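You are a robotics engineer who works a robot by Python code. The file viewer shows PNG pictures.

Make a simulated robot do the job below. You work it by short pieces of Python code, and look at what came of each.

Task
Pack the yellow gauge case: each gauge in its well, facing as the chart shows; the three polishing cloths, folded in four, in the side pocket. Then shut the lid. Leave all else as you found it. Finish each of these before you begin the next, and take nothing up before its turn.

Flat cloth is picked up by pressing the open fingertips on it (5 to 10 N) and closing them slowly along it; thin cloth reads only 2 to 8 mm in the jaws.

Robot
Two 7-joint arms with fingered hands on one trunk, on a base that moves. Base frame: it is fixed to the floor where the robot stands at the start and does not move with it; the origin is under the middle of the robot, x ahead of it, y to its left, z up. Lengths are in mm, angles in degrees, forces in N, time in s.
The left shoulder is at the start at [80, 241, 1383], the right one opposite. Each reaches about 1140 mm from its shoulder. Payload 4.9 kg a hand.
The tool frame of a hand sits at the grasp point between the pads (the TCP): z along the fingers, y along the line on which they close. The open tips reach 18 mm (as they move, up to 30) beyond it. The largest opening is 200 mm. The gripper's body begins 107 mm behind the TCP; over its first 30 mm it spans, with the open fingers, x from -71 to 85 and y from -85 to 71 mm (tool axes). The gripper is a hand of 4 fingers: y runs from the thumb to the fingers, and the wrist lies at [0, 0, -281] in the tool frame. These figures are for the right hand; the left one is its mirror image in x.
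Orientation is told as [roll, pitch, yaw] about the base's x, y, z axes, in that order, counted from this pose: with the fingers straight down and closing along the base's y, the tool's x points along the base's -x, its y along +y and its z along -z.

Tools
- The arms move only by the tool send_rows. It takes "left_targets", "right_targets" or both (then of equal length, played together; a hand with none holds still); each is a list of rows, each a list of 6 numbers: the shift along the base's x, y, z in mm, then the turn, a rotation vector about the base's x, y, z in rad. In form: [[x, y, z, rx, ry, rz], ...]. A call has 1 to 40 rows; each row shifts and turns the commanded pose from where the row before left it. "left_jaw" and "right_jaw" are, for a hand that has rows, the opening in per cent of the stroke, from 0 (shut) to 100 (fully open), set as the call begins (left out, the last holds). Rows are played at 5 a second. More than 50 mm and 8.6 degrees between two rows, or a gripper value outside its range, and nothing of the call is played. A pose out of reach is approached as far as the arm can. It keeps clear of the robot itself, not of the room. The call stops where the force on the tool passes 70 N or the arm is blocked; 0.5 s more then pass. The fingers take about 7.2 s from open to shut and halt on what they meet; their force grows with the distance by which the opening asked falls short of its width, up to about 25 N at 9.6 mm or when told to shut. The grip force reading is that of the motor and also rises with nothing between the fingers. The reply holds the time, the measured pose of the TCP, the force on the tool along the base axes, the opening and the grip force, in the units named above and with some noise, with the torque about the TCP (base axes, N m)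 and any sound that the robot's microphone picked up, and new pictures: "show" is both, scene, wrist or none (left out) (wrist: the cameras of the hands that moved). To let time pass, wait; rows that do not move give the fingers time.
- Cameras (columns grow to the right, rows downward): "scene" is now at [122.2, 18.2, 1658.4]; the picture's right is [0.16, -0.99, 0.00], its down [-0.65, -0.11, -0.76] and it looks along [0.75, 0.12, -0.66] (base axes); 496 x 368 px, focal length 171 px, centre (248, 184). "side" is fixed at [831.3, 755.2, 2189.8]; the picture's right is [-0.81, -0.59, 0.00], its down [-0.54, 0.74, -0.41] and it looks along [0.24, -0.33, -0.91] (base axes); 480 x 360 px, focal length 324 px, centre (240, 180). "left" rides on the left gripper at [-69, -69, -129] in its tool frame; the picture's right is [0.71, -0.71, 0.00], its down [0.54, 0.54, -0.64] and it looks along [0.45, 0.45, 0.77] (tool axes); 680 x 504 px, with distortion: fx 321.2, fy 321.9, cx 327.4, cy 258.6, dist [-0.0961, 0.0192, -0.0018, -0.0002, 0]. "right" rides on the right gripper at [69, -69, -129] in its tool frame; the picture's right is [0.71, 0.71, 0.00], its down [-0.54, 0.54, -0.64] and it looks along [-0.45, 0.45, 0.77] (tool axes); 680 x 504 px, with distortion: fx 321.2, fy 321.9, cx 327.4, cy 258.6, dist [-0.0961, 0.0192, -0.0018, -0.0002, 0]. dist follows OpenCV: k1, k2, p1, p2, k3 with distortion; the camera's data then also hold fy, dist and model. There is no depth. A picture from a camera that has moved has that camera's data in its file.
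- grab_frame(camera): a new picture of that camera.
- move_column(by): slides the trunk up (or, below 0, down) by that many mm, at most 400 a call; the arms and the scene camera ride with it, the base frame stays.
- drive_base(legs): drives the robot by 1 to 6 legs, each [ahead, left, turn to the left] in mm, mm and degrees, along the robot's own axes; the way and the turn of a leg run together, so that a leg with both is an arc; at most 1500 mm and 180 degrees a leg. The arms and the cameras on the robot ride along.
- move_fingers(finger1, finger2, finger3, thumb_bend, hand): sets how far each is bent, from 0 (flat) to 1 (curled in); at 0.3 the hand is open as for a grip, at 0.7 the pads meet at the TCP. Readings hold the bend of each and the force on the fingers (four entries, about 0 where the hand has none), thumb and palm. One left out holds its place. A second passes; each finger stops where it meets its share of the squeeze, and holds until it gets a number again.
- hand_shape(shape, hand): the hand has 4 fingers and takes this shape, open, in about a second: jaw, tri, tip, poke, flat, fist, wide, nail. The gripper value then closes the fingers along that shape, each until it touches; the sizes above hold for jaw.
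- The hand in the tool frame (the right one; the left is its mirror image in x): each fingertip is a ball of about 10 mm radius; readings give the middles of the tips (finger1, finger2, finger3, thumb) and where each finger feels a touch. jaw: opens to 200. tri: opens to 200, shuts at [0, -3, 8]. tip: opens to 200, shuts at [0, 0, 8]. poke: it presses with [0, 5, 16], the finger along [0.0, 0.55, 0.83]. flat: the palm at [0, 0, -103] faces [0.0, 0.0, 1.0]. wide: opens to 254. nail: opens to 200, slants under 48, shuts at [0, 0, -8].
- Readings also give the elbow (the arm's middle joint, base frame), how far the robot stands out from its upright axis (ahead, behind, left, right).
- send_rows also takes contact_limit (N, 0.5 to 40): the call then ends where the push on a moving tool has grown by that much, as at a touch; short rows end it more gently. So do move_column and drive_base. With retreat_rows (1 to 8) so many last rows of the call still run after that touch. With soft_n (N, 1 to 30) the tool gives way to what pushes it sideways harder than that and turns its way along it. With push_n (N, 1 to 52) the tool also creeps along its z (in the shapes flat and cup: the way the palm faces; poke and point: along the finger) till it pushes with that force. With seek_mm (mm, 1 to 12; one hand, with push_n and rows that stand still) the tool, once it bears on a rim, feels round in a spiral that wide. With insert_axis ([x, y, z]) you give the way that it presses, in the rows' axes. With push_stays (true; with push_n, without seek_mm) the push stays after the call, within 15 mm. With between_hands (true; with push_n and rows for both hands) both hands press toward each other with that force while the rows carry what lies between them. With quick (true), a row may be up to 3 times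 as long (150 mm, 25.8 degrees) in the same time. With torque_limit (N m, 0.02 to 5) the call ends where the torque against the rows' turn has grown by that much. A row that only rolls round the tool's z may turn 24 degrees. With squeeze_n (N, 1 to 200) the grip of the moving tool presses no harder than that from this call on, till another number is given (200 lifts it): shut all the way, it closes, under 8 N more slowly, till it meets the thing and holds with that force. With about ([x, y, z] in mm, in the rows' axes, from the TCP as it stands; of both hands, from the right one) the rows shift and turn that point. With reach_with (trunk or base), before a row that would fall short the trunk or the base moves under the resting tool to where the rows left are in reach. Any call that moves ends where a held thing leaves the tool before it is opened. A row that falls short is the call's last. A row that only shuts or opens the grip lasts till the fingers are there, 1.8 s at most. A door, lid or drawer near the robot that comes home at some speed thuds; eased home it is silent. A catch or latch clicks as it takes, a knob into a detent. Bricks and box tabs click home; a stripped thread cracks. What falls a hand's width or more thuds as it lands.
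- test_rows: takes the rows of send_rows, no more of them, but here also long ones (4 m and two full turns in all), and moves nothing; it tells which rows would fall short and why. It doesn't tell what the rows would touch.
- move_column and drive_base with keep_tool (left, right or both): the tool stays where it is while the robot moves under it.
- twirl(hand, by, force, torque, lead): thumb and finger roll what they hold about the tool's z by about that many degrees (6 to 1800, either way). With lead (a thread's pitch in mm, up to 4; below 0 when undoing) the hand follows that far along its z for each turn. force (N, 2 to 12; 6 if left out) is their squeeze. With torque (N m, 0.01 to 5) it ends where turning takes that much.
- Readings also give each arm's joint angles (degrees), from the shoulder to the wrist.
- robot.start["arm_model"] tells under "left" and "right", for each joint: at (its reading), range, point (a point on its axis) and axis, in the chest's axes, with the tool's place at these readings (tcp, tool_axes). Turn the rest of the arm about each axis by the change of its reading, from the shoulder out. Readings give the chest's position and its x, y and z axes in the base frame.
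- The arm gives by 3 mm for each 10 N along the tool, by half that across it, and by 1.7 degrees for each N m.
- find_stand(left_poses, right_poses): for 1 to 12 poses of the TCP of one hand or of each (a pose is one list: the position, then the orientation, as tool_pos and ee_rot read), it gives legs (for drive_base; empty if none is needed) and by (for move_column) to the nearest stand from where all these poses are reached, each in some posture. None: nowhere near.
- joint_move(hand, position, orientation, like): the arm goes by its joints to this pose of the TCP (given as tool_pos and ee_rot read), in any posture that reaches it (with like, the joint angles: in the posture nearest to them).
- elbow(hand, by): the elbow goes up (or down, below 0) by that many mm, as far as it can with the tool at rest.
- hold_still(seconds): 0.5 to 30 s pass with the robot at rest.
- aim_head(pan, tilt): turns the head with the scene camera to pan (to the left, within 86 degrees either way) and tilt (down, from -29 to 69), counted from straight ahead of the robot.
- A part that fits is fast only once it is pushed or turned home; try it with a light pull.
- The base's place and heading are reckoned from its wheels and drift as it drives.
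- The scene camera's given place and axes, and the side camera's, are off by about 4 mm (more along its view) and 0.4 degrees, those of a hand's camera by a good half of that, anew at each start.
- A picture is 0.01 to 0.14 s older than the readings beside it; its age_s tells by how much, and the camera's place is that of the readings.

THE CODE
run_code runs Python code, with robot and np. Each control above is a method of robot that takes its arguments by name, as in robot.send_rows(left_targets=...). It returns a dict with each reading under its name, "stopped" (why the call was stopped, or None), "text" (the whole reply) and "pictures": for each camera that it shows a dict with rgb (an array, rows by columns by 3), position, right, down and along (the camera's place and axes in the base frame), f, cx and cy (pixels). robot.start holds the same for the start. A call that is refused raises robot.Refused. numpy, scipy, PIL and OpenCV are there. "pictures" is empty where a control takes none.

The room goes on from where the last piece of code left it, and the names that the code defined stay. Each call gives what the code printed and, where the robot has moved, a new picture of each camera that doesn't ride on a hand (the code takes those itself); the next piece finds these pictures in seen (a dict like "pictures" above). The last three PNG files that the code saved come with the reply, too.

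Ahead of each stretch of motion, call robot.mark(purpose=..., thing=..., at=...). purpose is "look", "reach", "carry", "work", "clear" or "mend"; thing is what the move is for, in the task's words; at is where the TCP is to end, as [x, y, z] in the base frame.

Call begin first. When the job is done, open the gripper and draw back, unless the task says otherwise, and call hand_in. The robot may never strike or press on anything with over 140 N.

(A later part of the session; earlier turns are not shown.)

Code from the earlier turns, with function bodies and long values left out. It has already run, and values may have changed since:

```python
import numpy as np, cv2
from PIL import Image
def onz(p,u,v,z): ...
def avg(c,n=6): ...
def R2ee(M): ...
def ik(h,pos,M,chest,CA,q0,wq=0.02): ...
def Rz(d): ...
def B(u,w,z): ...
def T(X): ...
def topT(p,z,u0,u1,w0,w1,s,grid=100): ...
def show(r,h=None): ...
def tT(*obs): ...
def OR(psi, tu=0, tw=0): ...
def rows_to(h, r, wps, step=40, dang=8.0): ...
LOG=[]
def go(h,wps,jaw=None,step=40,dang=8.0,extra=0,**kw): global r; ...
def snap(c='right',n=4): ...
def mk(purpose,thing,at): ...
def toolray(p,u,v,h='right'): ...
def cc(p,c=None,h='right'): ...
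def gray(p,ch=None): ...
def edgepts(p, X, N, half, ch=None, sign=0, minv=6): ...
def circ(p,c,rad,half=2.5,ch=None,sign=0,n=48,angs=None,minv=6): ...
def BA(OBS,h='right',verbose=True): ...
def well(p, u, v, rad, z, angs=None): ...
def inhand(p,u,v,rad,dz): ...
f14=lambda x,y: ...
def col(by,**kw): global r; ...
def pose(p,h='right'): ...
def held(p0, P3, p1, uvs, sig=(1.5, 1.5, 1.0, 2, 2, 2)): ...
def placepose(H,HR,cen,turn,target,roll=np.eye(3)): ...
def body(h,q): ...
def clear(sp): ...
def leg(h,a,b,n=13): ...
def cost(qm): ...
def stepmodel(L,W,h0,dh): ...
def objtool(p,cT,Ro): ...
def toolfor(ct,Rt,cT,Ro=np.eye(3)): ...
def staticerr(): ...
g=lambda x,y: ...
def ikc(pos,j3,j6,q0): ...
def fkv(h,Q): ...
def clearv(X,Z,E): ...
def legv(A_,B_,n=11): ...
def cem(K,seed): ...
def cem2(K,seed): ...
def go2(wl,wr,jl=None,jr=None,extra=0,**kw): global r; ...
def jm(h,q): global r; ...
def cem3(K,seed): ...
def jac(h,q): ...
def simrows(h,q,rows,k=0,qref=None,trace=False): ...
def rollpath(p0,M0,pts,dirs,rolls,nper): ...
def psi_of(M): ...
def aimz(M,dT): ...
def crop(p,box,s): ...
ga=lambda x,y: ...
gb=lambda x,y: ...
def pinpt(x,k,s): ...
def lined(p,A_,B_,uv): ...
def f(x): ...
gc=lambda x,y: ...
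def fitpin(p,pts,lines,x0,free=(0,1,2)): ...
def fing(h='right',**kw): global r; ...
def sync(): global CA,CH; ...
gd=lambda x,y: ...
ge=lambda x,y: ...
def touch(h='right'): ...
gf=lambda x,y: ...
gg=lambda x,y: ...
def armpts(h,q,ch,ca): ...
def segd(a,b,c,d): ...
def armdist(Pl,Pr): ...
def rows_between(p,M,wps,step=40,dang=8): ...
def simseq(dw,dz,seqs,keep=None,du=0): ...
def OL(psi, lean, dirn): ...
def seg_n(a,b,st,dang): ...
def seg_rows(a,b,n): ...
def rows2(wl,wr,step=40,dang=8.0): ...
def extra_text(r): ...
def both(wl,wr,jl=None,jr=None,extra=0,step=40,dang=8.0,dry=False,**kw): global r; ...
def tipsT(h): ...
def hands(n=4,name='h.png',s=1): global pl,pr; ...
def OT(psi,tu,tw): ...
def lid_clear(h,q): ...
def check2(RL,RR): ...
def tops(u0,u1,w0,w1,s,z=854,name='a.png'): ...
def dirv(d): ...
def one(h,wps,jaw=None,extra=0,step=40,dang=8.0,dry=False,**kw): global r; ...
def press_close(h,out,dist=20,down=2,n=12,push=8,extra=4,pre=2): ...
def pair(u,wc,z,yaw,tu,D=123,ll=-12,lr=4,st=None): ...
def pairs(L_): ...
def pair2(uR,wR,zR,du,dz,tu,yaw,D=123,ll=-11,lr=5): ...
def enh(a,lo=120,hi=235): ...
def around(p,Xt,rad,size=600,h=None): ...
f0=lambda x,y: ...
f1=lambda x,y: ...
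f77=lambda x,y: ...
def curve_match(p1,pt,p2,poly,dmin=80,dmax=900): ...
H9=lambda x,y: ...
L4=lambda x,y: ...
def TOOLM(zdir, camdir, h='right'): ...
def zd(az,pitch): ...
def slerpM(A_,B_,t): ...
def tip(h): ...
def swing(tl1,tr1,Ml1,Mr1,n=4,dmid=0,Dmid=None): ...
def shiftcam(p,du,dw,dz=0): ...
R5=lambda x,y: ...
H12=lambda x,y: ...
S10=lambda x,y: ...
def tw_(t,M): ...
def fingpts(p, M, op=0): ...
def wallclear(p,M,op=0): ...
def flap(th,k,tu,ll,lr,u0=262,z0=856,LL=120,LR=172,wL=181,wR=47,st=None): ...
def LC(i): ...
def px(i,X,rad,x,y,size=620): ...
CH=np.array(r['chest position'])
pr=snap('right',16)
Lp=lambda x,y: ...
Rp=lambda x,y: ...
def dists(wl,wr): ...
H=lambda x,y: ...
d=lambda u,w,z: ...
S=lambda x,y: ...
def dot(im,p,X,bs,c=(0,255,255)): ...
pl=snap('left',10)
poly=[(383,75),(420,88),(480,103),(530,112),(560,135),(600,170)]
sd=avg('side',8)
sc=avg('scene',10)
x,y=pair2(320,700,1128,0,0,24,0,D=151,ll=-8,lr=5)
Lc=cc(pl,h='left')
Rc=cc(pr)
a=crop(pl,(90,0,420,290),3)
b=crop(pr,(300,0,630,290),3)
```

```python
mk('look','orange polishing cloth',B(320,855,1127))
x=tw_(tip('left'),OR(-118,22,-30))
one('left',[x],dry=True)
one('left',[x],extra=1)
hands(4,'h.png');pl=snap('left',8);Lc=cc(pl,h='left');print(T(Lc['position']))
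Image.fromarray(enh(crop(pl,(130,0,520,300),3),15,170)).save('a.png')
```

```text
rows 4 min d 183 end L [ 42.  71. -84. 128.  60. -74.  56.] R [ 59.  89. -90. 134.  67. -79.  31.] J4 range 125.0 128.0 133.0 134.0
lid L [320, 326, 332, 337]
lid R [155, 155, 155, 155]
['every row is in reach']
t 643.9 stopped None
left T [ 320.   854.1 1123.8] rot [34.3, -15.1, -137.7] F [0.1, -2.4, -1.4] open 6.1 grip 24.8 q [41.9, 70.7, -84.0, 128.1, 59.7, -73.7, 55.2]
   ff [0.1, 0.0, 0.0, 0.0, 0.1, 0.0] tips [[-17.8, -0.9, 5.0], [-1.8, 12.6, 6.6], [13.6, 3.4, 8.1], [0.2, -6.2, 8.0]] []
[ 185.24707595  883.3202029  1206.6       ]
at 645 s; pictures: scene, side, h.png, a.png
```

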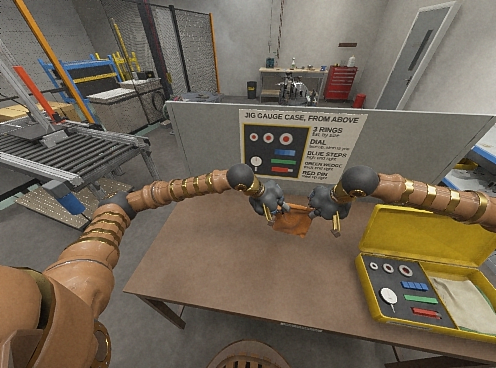

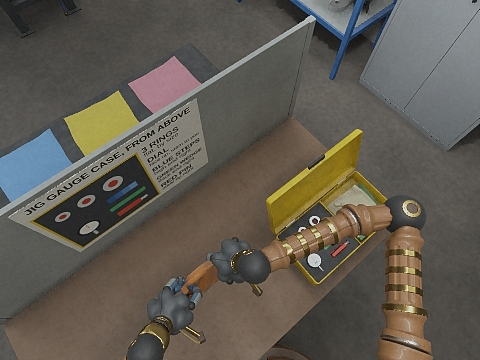

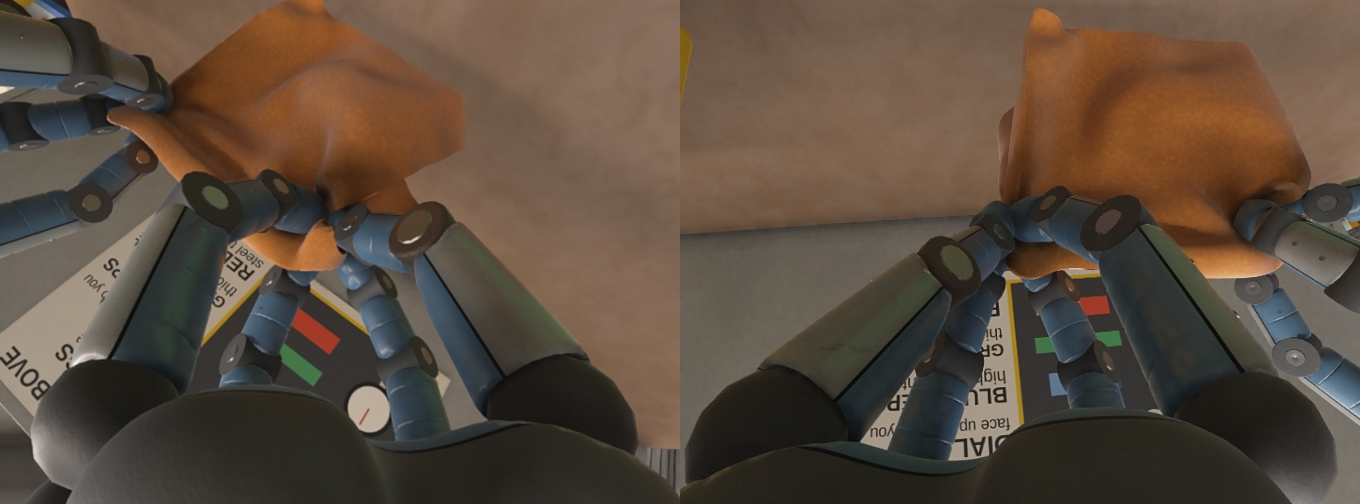

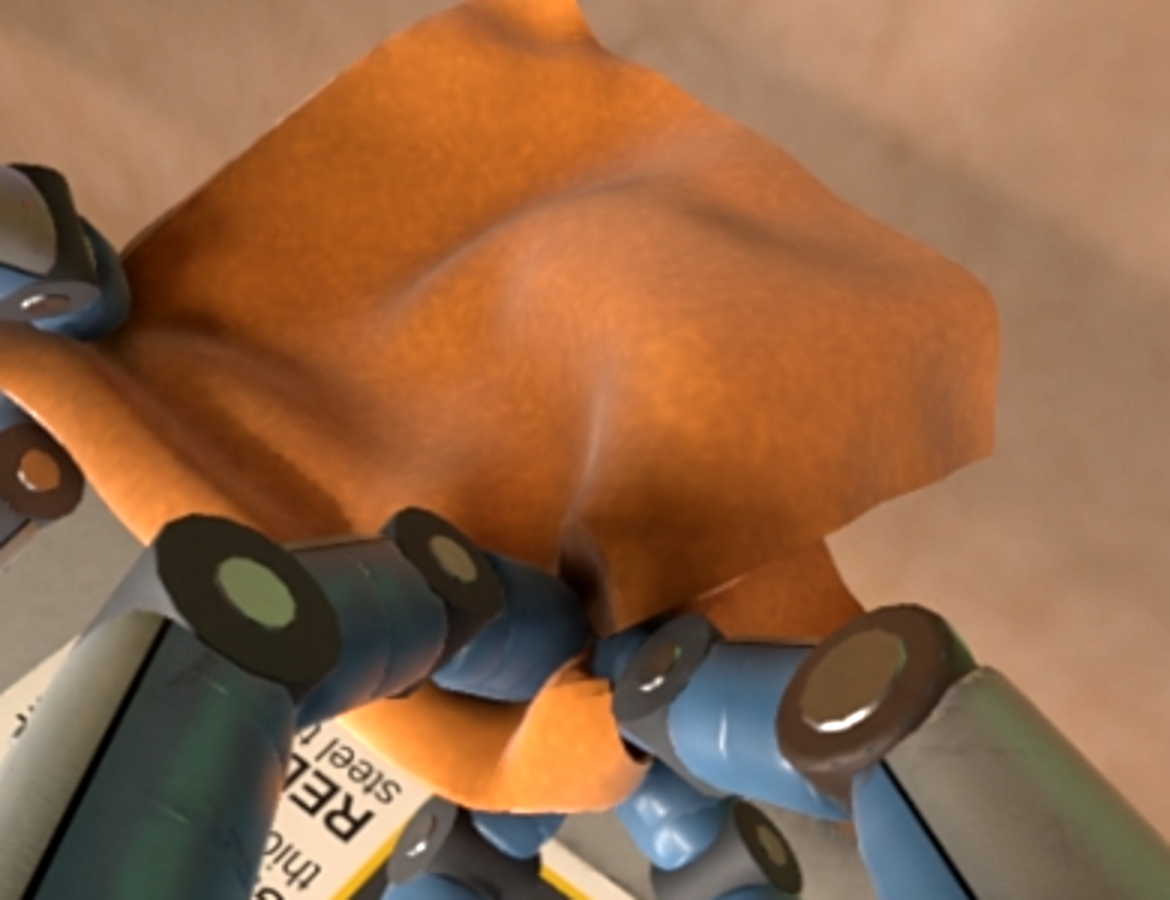

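```python
x=tw_(tip('left'),OR(-168,18,-24))
print(T(x[0]+x[1]@np.array([-69,-69,-129])))
one('left',[x],dry=True)
one('left',[x],extra=1)
hands(4,'h.png');pl=snap('left',8);Lc=cc(pl,h='left');print(T(Lc['position']))
Image.fromarray(enh(crop(pl,(130,0,520,300),3),15,170)).save('a.png')
```

```text
[ 207.77535626  948.31028705 1193.56470493]
rows 7 min d 200 end L [ 38.  84. -88. 124.  69. -70.  10.] R [ 58.  89. -90. 133.  67. -79.  31.] J4 range 124.0 127.0 133.0 133.0
lid L [335, 334, 333, 333, 332, 330, 329]
lid R [156, 156, 156, 156, 156, 156, 156]
['every row is in reach']
t 646.6 stopped None
left T [ 320.9  852.6 1124.6] rot [27.3, 12.0, -179.8] F [1.0, -1.9, -0.8] open 6.1 grip 24.3 q [38.1, 84.0, -88.2, 124.3, 69.2, -70.1, 10.2]
   ff [0.0, 0.0, 0.0, 0.1, 0.0, 0.0] tips [[-17.8, -0.9, 5.0], [-0.3, 13.2, 6.7], [12.9, 4.2, 7.9], [0.2, -6.2, 8.0]] []
[ 208.75225498  947.79117744 1191.1       ]
at 648 s; pictures: scene, side, h.png, a.png
```

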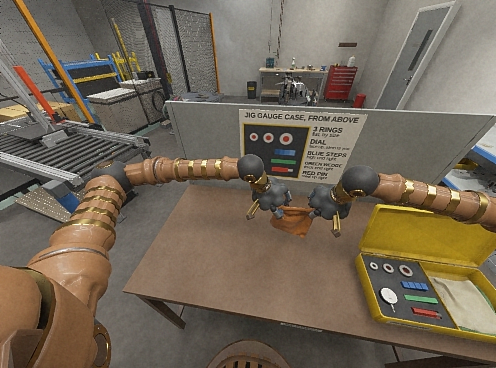

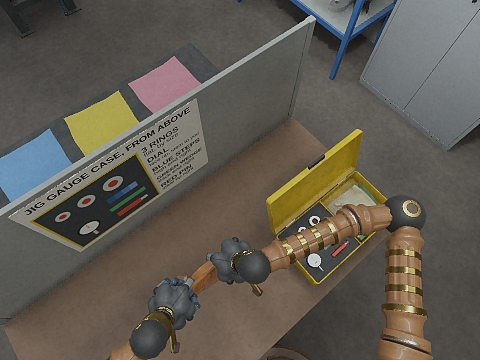

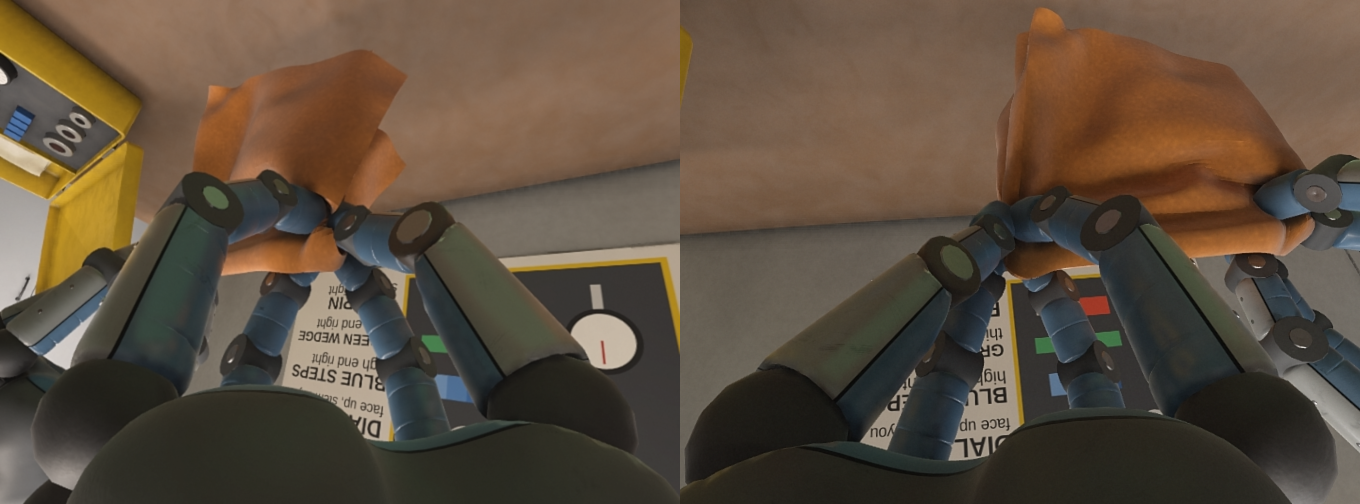

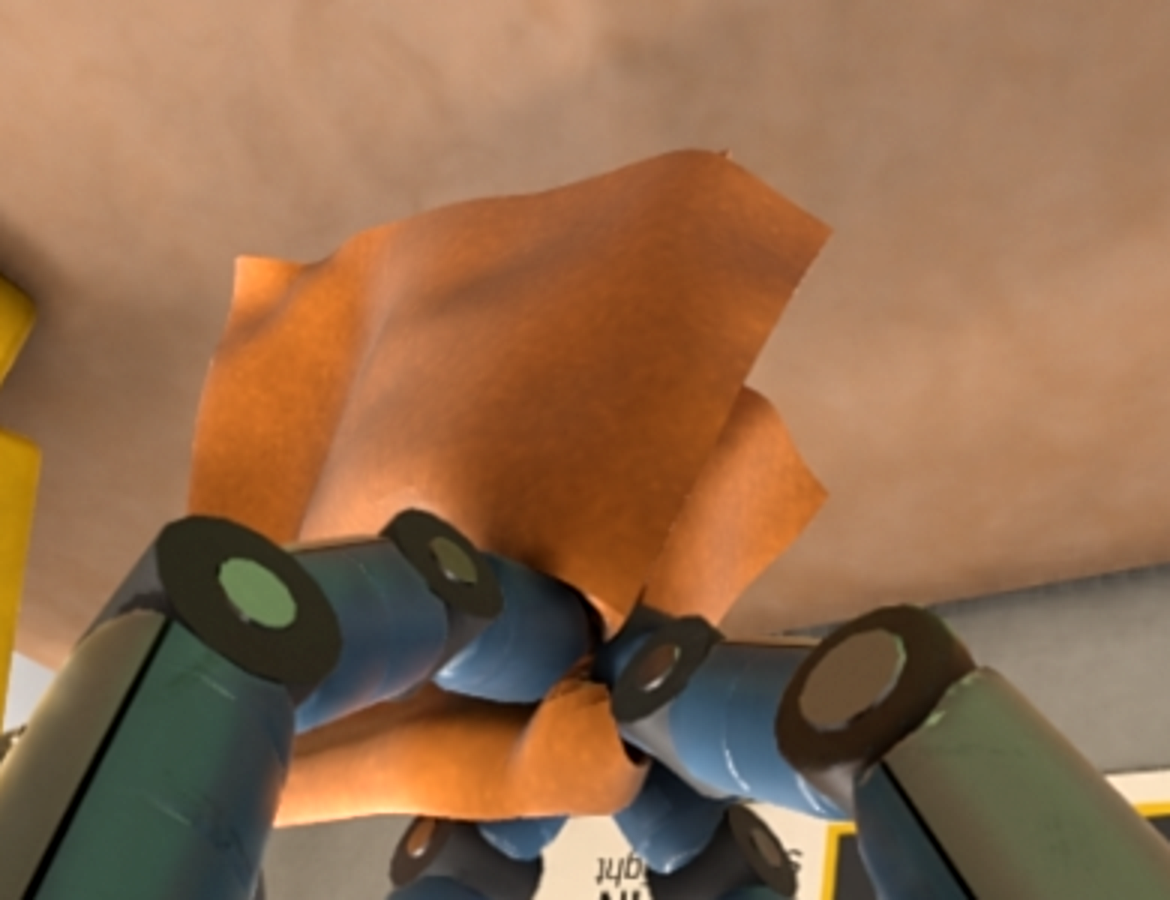

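```python
sc=avg('scene',24);pr=snap('right',10);Rc=cc(pr);pl=snap('left',16);Lc=cc(pl,h='left')
y,bh=around(sc,(320,790,1050),130,870)
Image.fromarray(np.hstack([enh(y,20,190),enh(crop(pr,(300,0,640,290),3),15,170)])).save('a.png')
Image.fromarray(enh(crop(pl,(320,30,430,230),6),30,160)).save('b.png')
print(tT((Lc,406,77),(Rc,578,115)),tT((Lc,362,51),(Rc,550,69)))
for uv in [(406,77),(372,51),(405,164),(378,129)]:print(uv,[T(onz(Lc,*uv,z)).round() for z in (960,985,1010,1040)])
```

```text
(array([ 317.9,  890. , 1031.6]), [2.0, 2.0]) (array([ 302.4,  866.7, 1008.1]), [0.9, 0.9])
(406, 77) [array([363., 865., 960.]), array([347., 874., 985.]), array([ 330.,  883., 1010.]), array([ 310.,  894., 1040.])]
(372, 51) [array([332., 852., 960.]), array([318., 862., 985.]), array([ 305.,  872., 1010.]), array([ 289.,  885., 1040.])]
(405, 164) [array([460., 822., 960.]), array([433., 835., 985.]), array([ 405.,  849., 1010.]), array([ 373.,  865., 1040.])]
(378, 129) [array([403., 819., 960.]), array([382., 833., 985.]), array([ 361.,  847., 1010.]), array([ 336.,  864., 1040.])]
at 648 s; pictures: a.png, b.png
```

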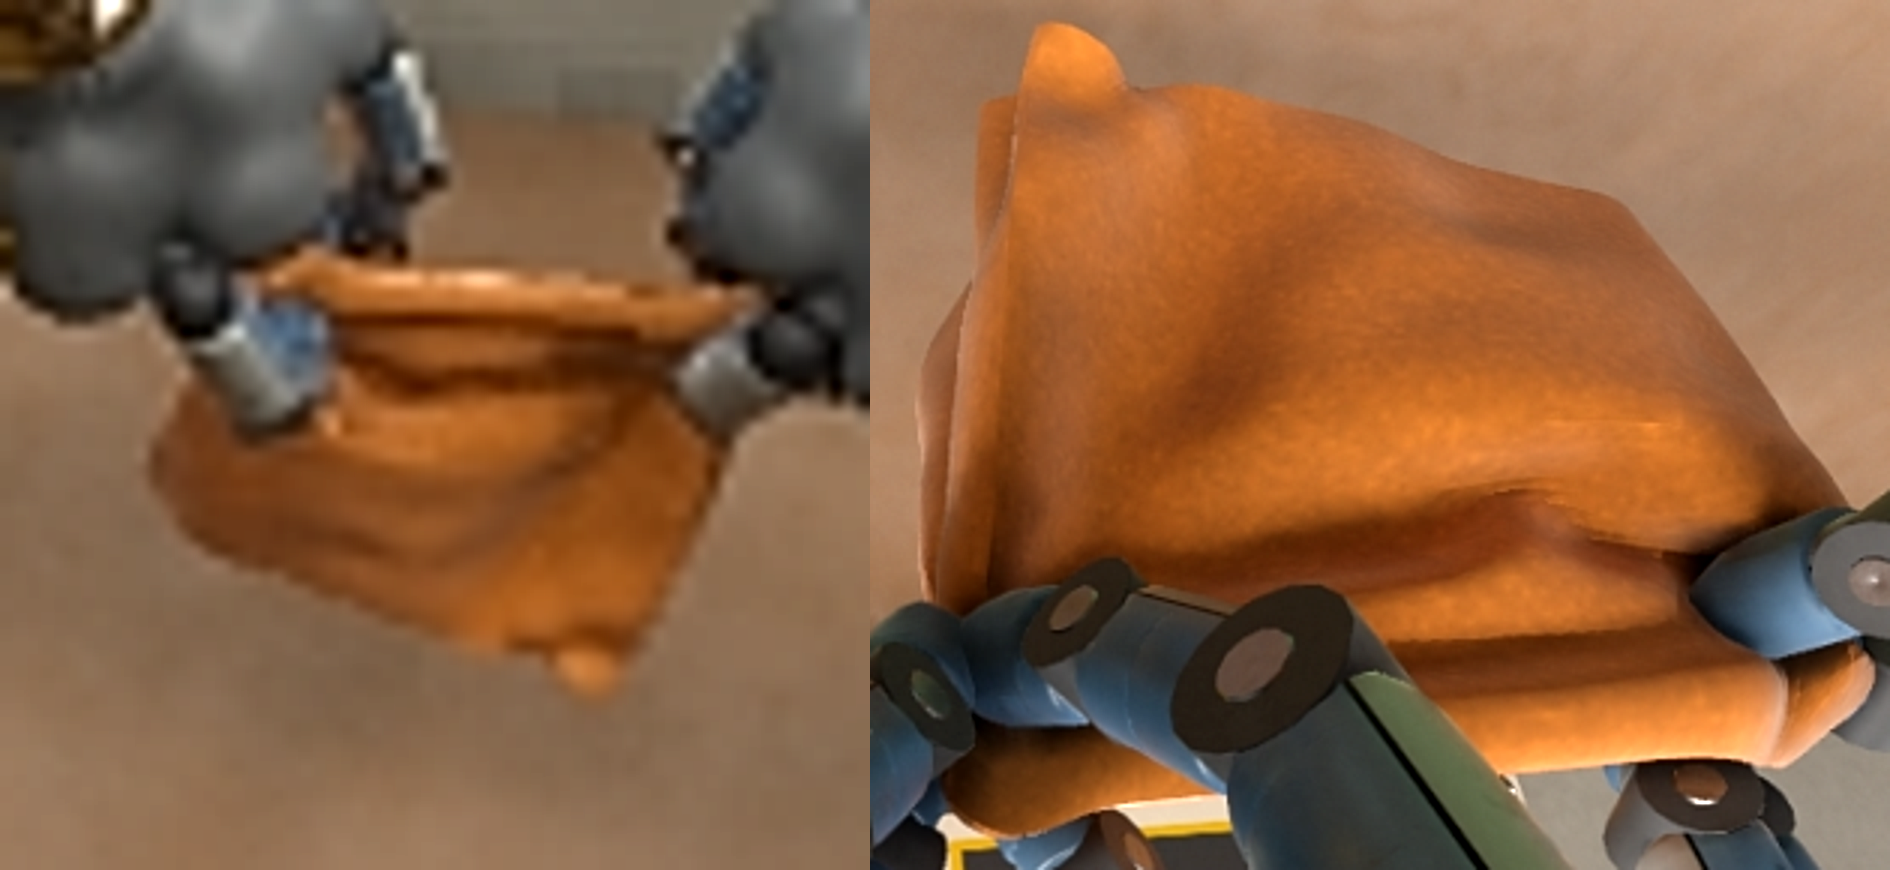

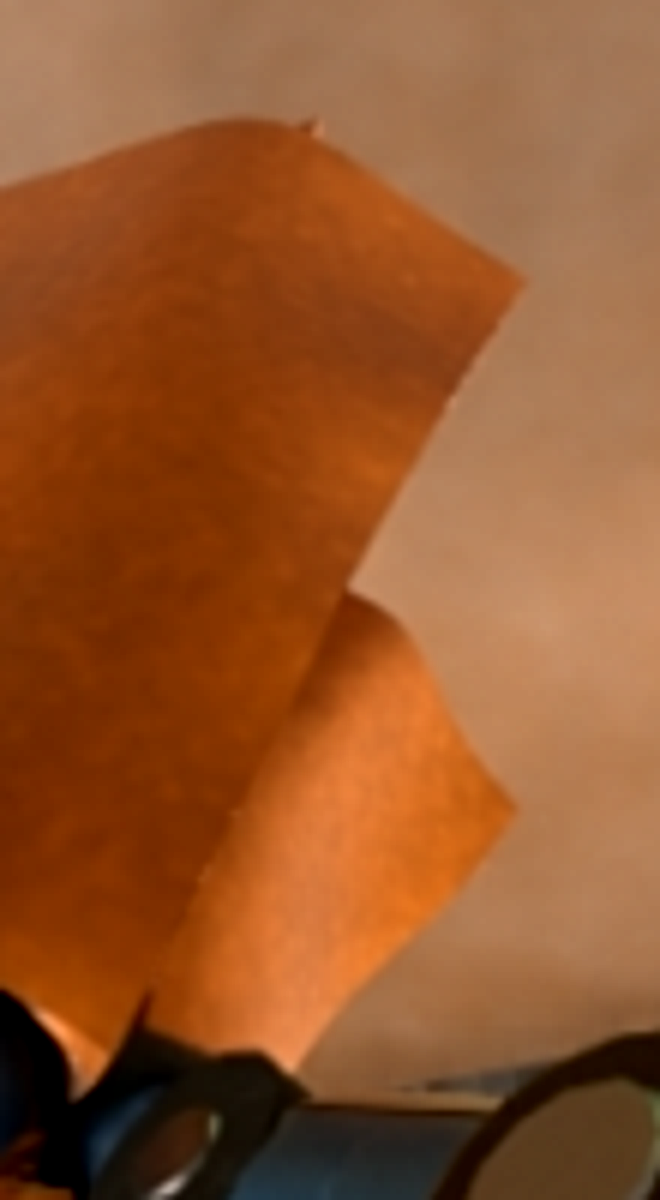

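```python
mk('work','orange polishing cloth',B(320,700,1128))
x,y=pair2(320,700,1128,0,0,8,0,D=152,ll=-8,lr=5)
both([x],[y])
rows=[list(d(a,0,0))+[0,0,0] for a in (24,-24,-24,48,-24,-24,48,-24)]
r=robot.send_rows(left_targets=rows,right_targets=rows);show(r)
for i in range(3):hands(4,'h.png')
hands(5,'h.png');Lc=cc(pl,h='left');Rc=cc(pr)
sc=avg('scene',10);y_,bh=around(sc,(320,790,1050),130,690)
Image.fromarray(np.hstack([enh(crop(pl,(130,40,430,270),3),15,190),enh(y_,20,190)])).save('a.png')
```

```text
t 649.1 stopped None
left T [ 319.3  852.1 1124.7] rot [10.8, -0.2, -149.7] F [-0.2, -0.3, -1.6] open 6.1 grip 24.5 q [27.3, 87.1, -85.6, 112.9, 81.9, -86.8, 40.5]
right T [ 319.9  700.3 1123.7] rot [9.5, -2.0, -59.3] F [1.2, 0.7, -0.4] open 0.0 grip 24.6 q [54.3, 90.4, -87.8, 122.0, 85.8, -83.6, 22.3]
   left ff [0.0, 0.1, 0.0, 0.0, 0.1, 0.1] tips [[-17.8, -0.9, 5.0], [-0.3, 13.2, 6.7], [14.1, 2.4, 8.3], [0.2, -6.2, 8.0]]
   right ff [0.1, 0.1, 0.0, 0.0, 0.0, 0.1] tips [[12.7, 1.4, 7.6], [-0.4, 14.7, 8.8], [-10.1, 0.1, 12.6], [-0.2, -7.0, 10.5]]
t 652.1 stopped None
left T [ 320.4  852.7 1124.7] rot [10.9, -0.1, -149.8] F [0.4, -0.7, 0.1] open 5.9 grip 24.6 q [27.3, 87.1, -85.9, 112.7, 81.7, -86.4, 40.2]
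right T [ 321.4  701.2 1124. ] rot [9.6, -2.1, -59.3] F [1.1, 0.7, 0.1] open 0.0 grip 24.8 q [54.1, 90.2, -88.0, 121.8, 85.4, -83.4, 22.3]
at 657 s; pictures: scene, side, h.png, a.png
```

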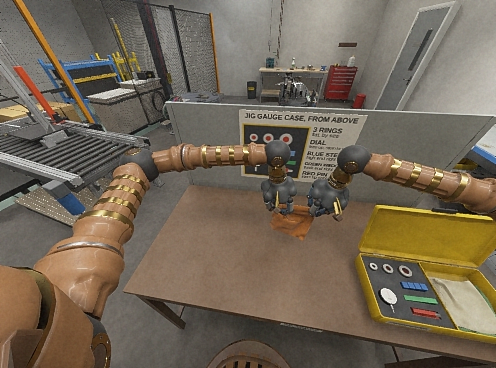

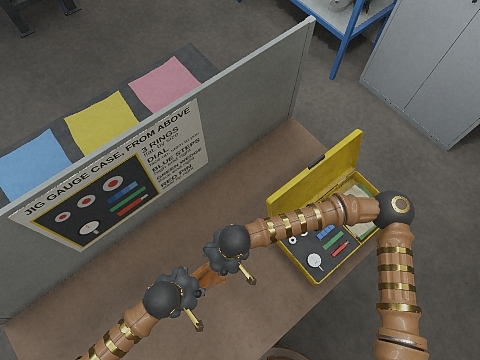

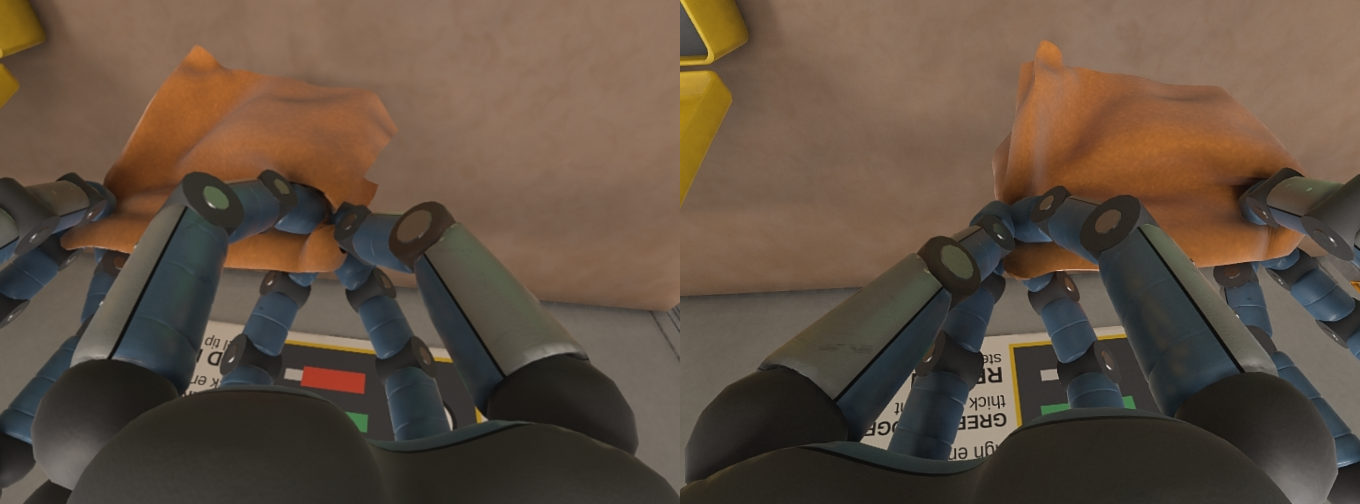

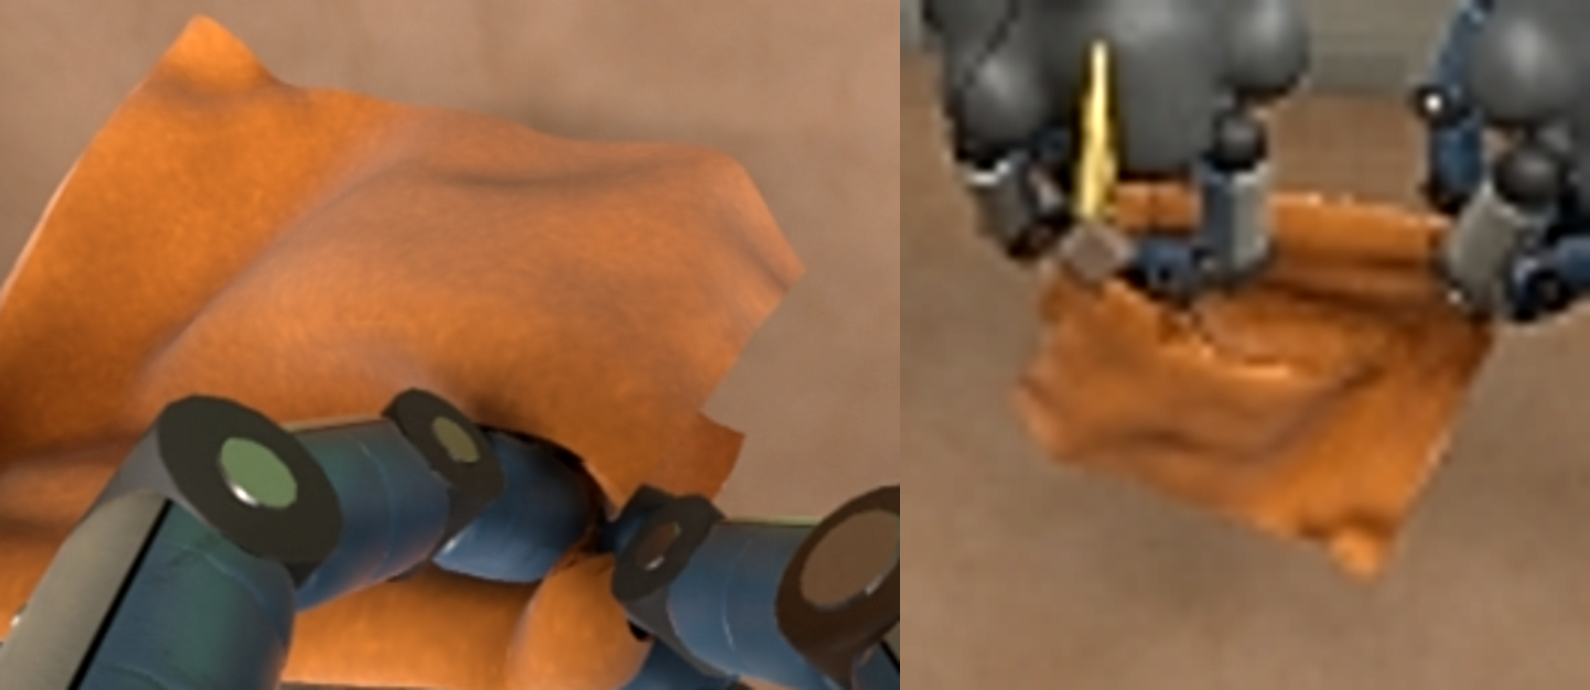

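```python
idx=[i for i in range(86,108) if 'dist' in LOG[i][1]]
ims=[]
for i in idx[:16]:
    c,p=LOG[i];x=np.array(Image.fromarray(p['rgb'][0:330,60:620]).resize((476,280))).copy();cv2.putText(x,f"{i} {c} {T(p['position']).round()}",(5,270),0,0.5,(255,255,0),1);ims.append(x)
while len(ims)%4:ims.append(np.zeros_like(ims[0]))
Image.fromarray(np.vstack([np.hstack(ims[k:k+4]) for k in range(0,len(ims),4)])).save('a.png')
```

```text
at 657 s; pictures: a.png
```

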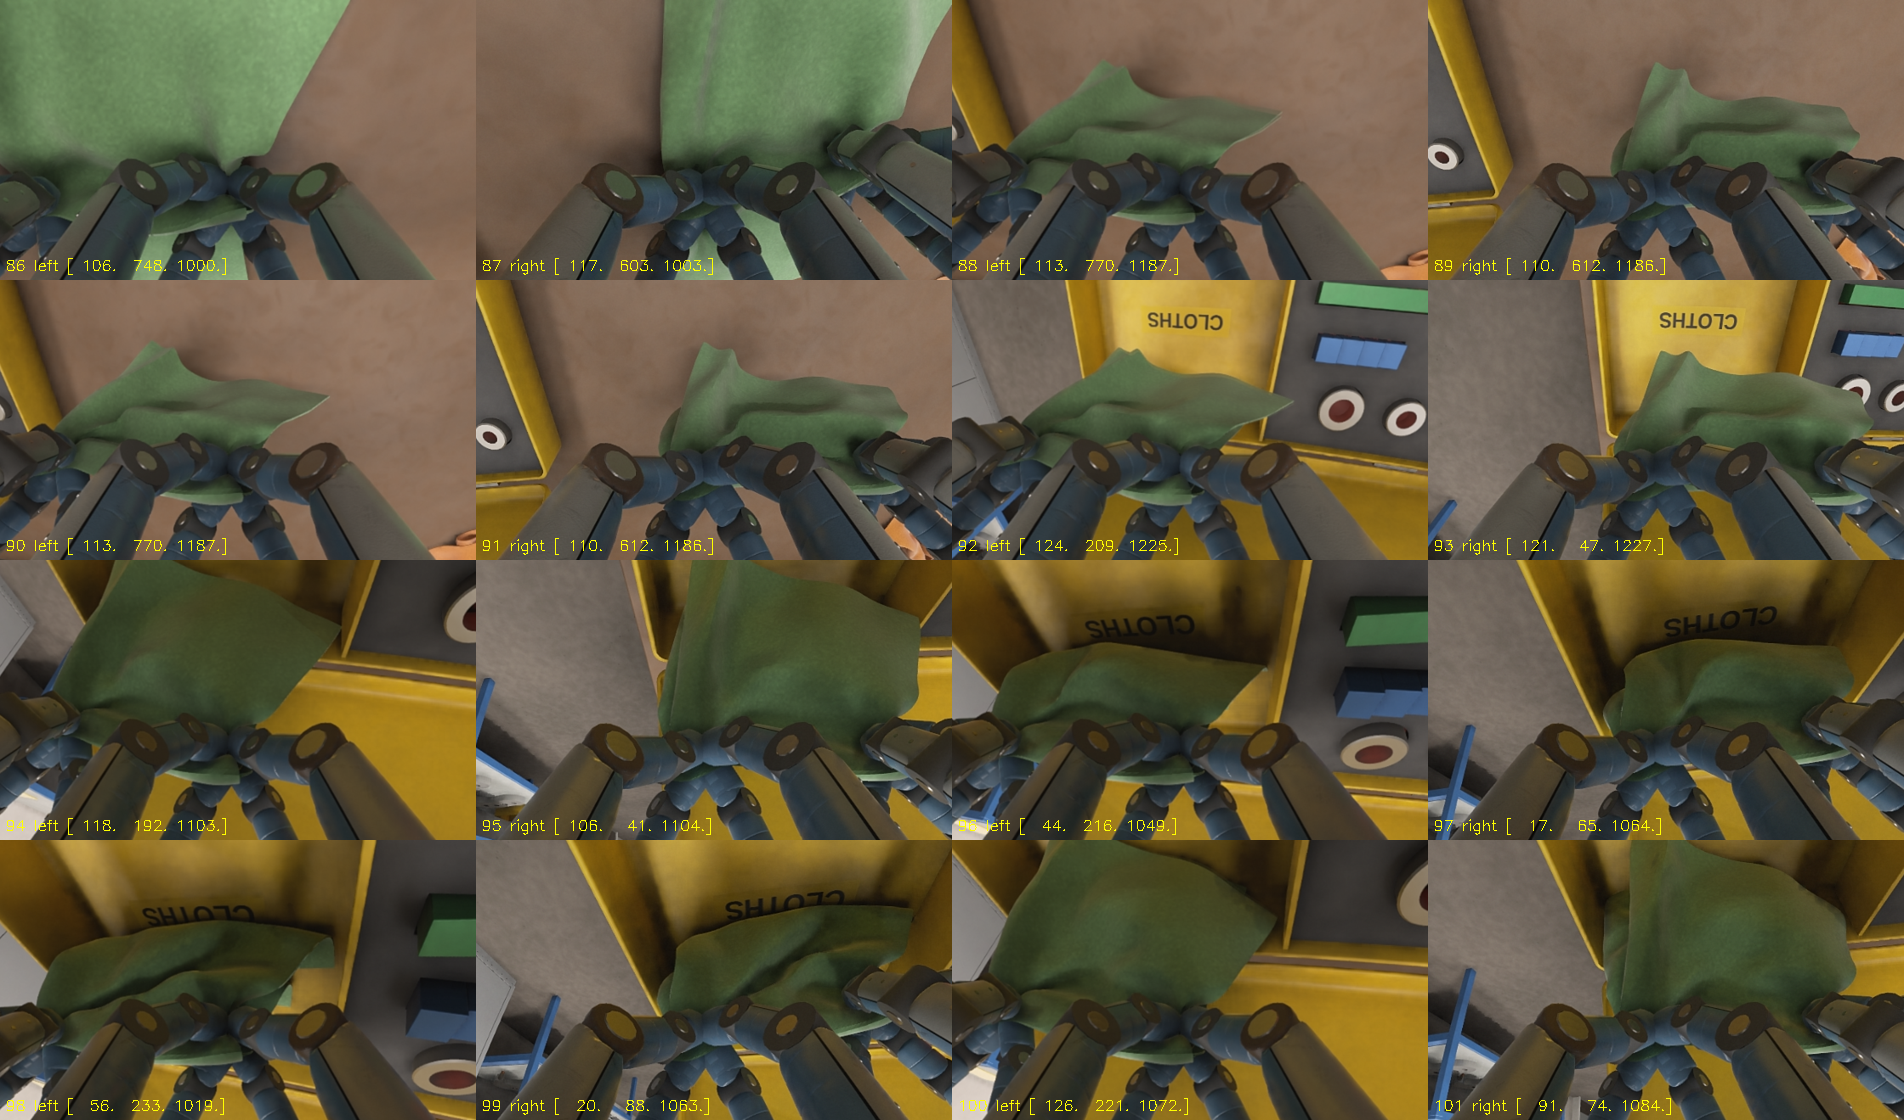

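```python
mk('carry','orange polishing cloth',B(210,410,1128))
r=robot.drive_base(legs=[[-110,-295,0]]);print(r['stopped'],r['robot x, y, heading']);show(r);sync();print(T(CH))
hands(5,'h.png');Lc=cc(pl,h='left');Rc=cc(pr)
Image.fromarray(np.hstack([topT(Rc,920,0,330,-30,520,1.7,50),topT(Lc,920,0,330,-30,520,1.7,50)])).save('a.png')
```

```text
None [260.5, 690.7, -15.1]
t 659.9 stopped None
left T [ 207.3  557.  1125.2] rot [10.9, 0.0, -150.1] F [0.3, 0.4, -0.9] open 5.9 grip 24.9 q [27.3, 87.2, -85.9, 112.7, 81.7, -86.5, 40.2]
right T [ 207.4  405.8 1124.1] rot [9.6, -2.0, -59.7] F [2.0, -0.1, -3.3] open 0.0 grip 24.6 q [54.1, 90.2, -88.0, 121.8, 85.5, -83.4, 22.3]
[-400.53374473  600.14599835 1387.9       ]
at 662 s; pictures: scene, side, h.png, a.png
```

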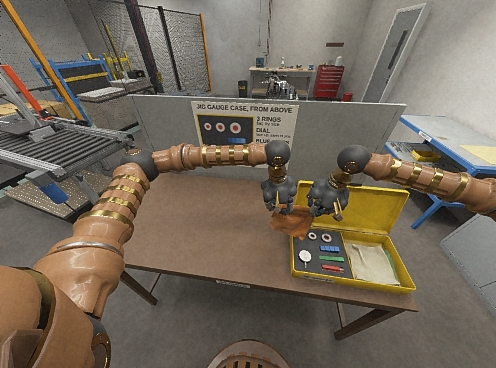

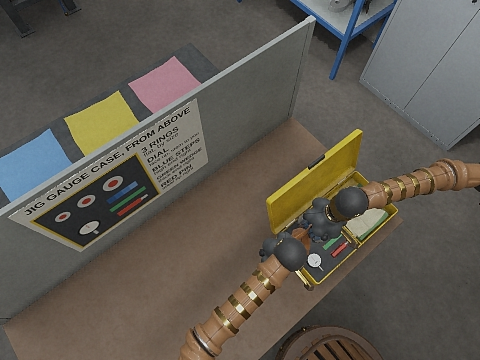

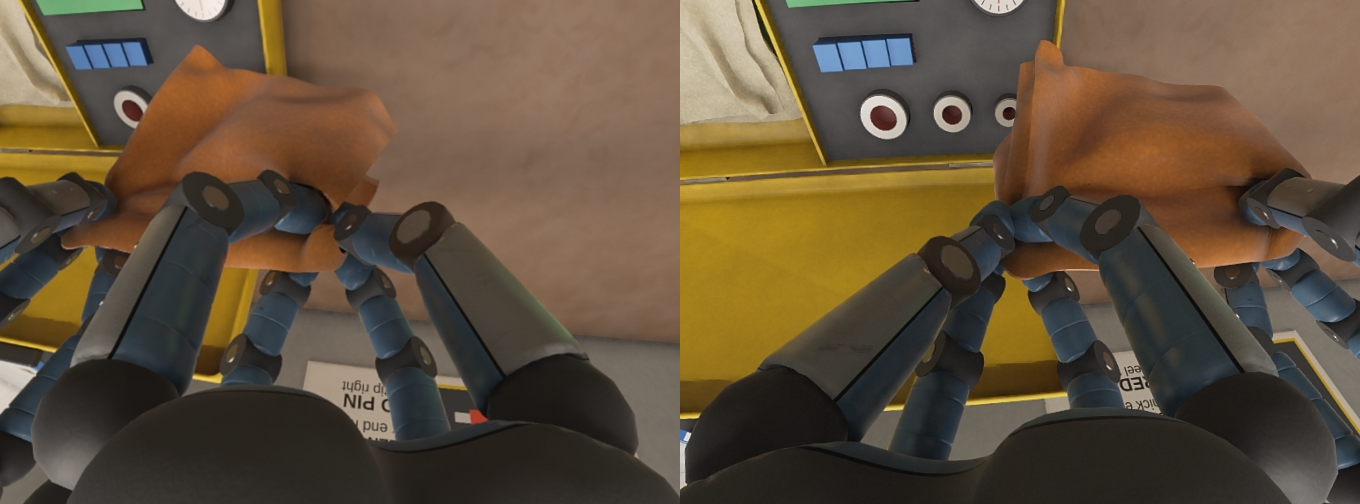

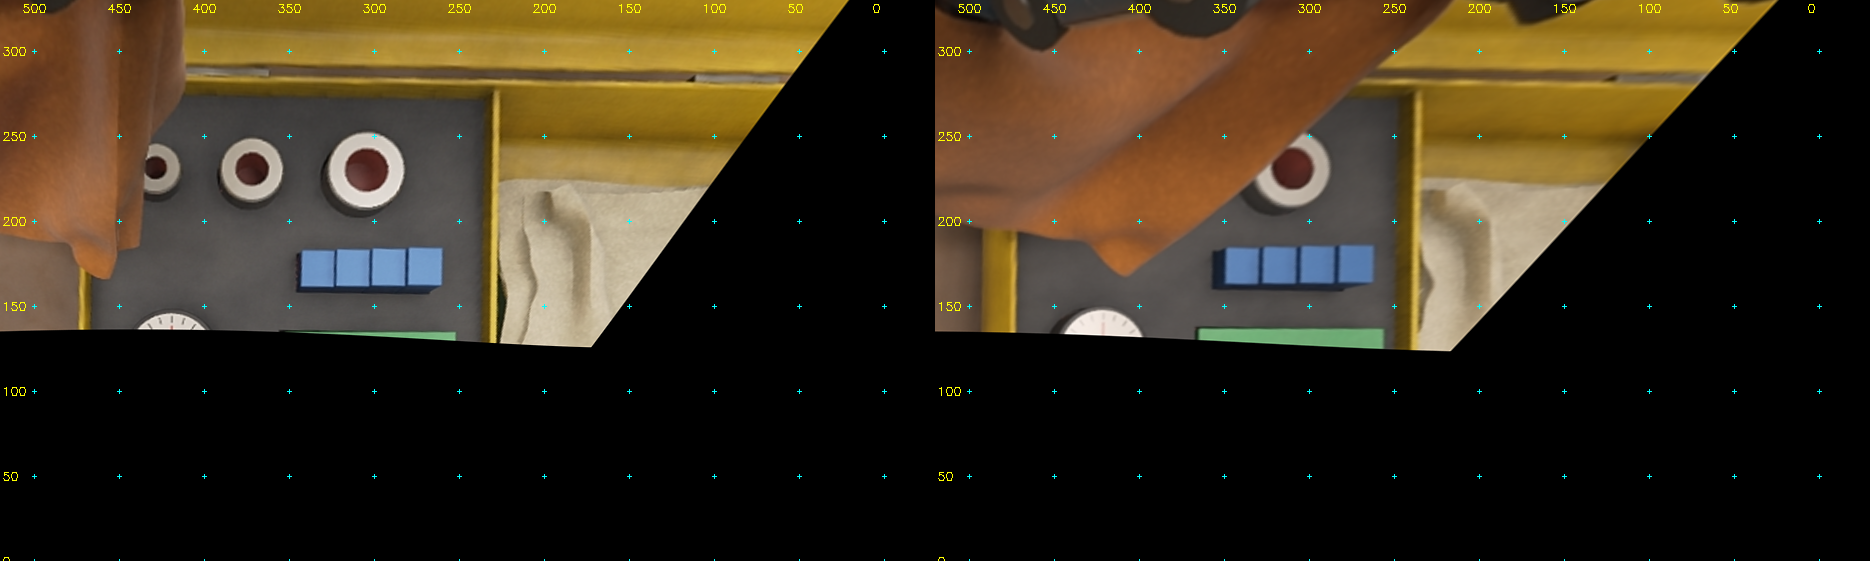

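```python
print(tT((Lc,98,146),(Rc,146,163)))
# same points in the pictures taken after the cream cloth
cand=[i for i in range(len(LOG)) if 'dist' in LOG[i][1] and np.linalg.norm(T(LOG[i][1]['position'])-[17,255,1190])<15]
print(cand);Lo=LC(cand[-1])
for name,uo,un,z in [('part',(316,277),(146,163),913),('ring',(386,245),(203,115),925),('ring2',(447,246),(272,111),923)]:
    print(name,T(onz(Lo,*uo,z)).round(1),T(onz(Rc,*un,z)).round(1))
print(T(onz(Lc,129,106,925)).round(1))
```

```text
(array([283. , 222.9, 905.9]), [0.3, 0.3])
[212]
part [279.6 232.2 913. ] [278.5 226.6 913. ]
ring [220.6 307.  925. ] [224.7 306.3 925. ]
ring2 [221.7 371.8 923. ] [225.3 372.5 923. ]
[223.3 312.1 925. ]
at 662 s; pictures: none, as the robot has not moved
```

```python
D=152
path=[pair2(208,200,1124,0,0,12,0,D=D,ll=-8,lr=5),pair2(212,36,1108,0,-6,16,0,D=D,ll=-7,lr=5)]
wl,wr=pairs(path);wl[0]=wl[0]+(35,);wl[1]=wl[1]+(26,)
both(wl,wr,dry=True)
mk('carry','orange polishing cloth',wr[-1][0])
both(wl,wr,extra=2)
hands(4,'h.png');hands(5,'h.png');Lc=cc(pl,h='left');Rc=cc(pr)
Image.fromarray(np.hstack([topT(Lc,918,60,330,-30,330,2.4,25),topT(Rc,918,60,330,-30,330,2.4,25)])).save('a.png')
```

```text
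rows 13 min d 173 end L [-21.  89. -90.  66.  72. -82.  44.] R [ 87.  86. -88. 108.  86. -77. -26.] J4 range 66.0 110.0 108.0 122.0
lid L [104, 97, 97, 98, 98, 98, 97, 96, 95, 94, 93, 93, 92]
lid R [97, 97, 97, 98, 99, 99, 98, 97, 97, 96, 95, 94, 94]
['every row is in reach']
t 665.7 stopped None
left T [ 210.6  188.5 1102.7] rot [16.5, 6.1, -148.7] F [-0.2, -0.8, -1.1] open 5.9 grip 24.9 q [-20.7, 87.7, -88.6, 67.3, 71.3, -82.5, 44.5]
right T [ 210.8   36.9 1108.1] rot [14.6, -7.9, -60.2] F [1.8, 0.8, -2.7] open 0.0 grip 25.0 q [87.3, 85.3, -87.3, 108.3, 85.0, -77.3, -25.0]
   left ff [0.0, 0.0, 0.0, 0.0, 0.0, 0.0] tips [[-17.8, -0.9, 5.0], [-0.3, 13.2, 6.7], [14.1, 2.4, 8.3], [0.2, -6.2, 8.0]]
   right ff [0.0, 0.1, 0.0, 0.1, 0.0, 0.0] tips [[12.7, 1.4, 7.6], [-0.4, 14.7, 8.8], [-10.1, 0.1, 12.6], [-0.2, -7.0, 10.5]]
at 666 s; pictures: scene, side, h.png, a.png
```

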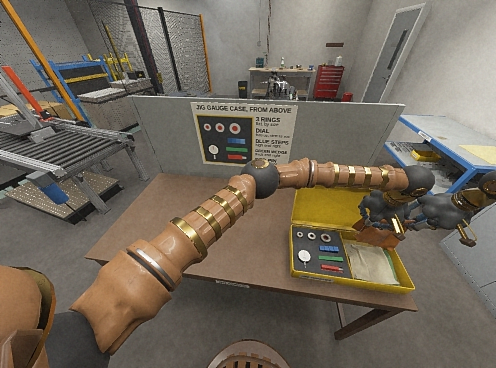

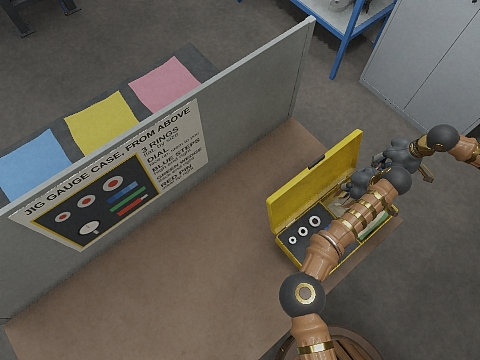

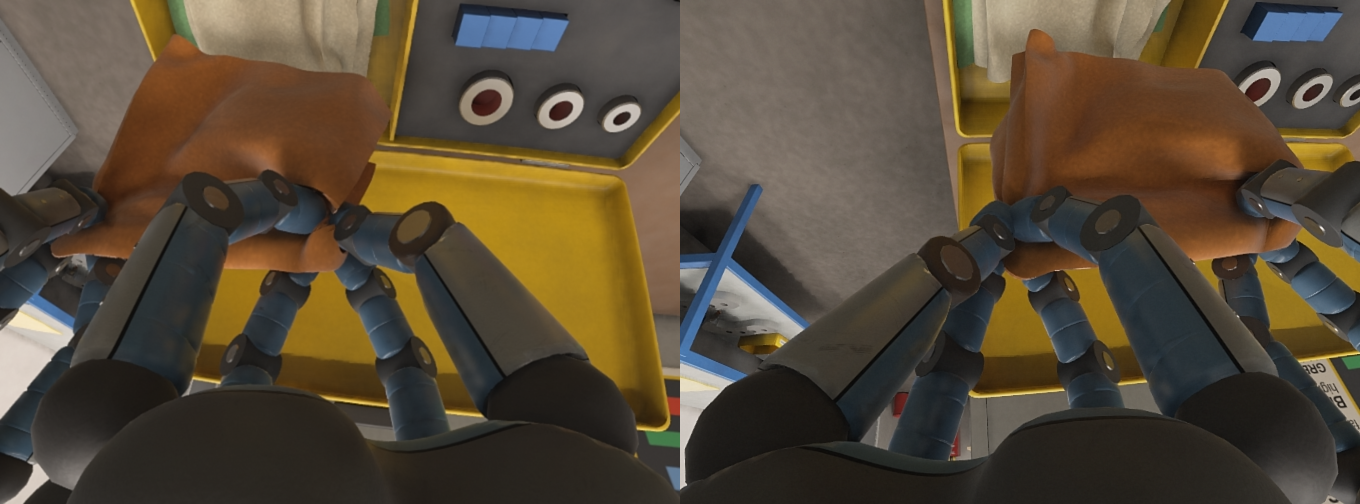

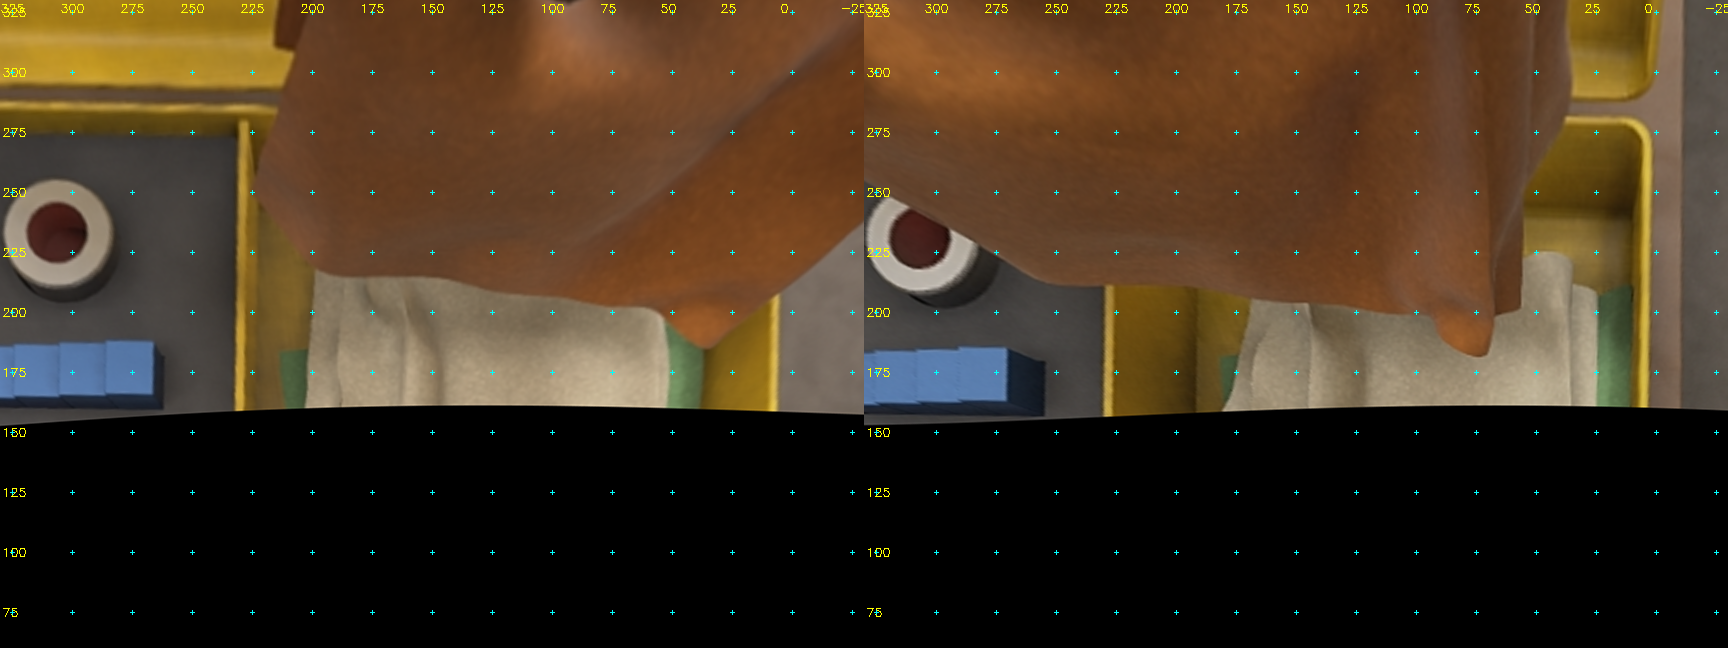

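```python
import inspect
sd=snap('side',6);sc=snap('scene',6)
hands(4,'h.png')
Image.fromarray(sd['rgb']).resize((1440,1080),Image.LANCZOS).save('sd.png')
Image.fromarray(sc['rgb']).resize((1488,1104),Image.LANCZOS).save('sc.png')
```

```text
at 666 s; pictures: h.png, sd.png, sc.png
```

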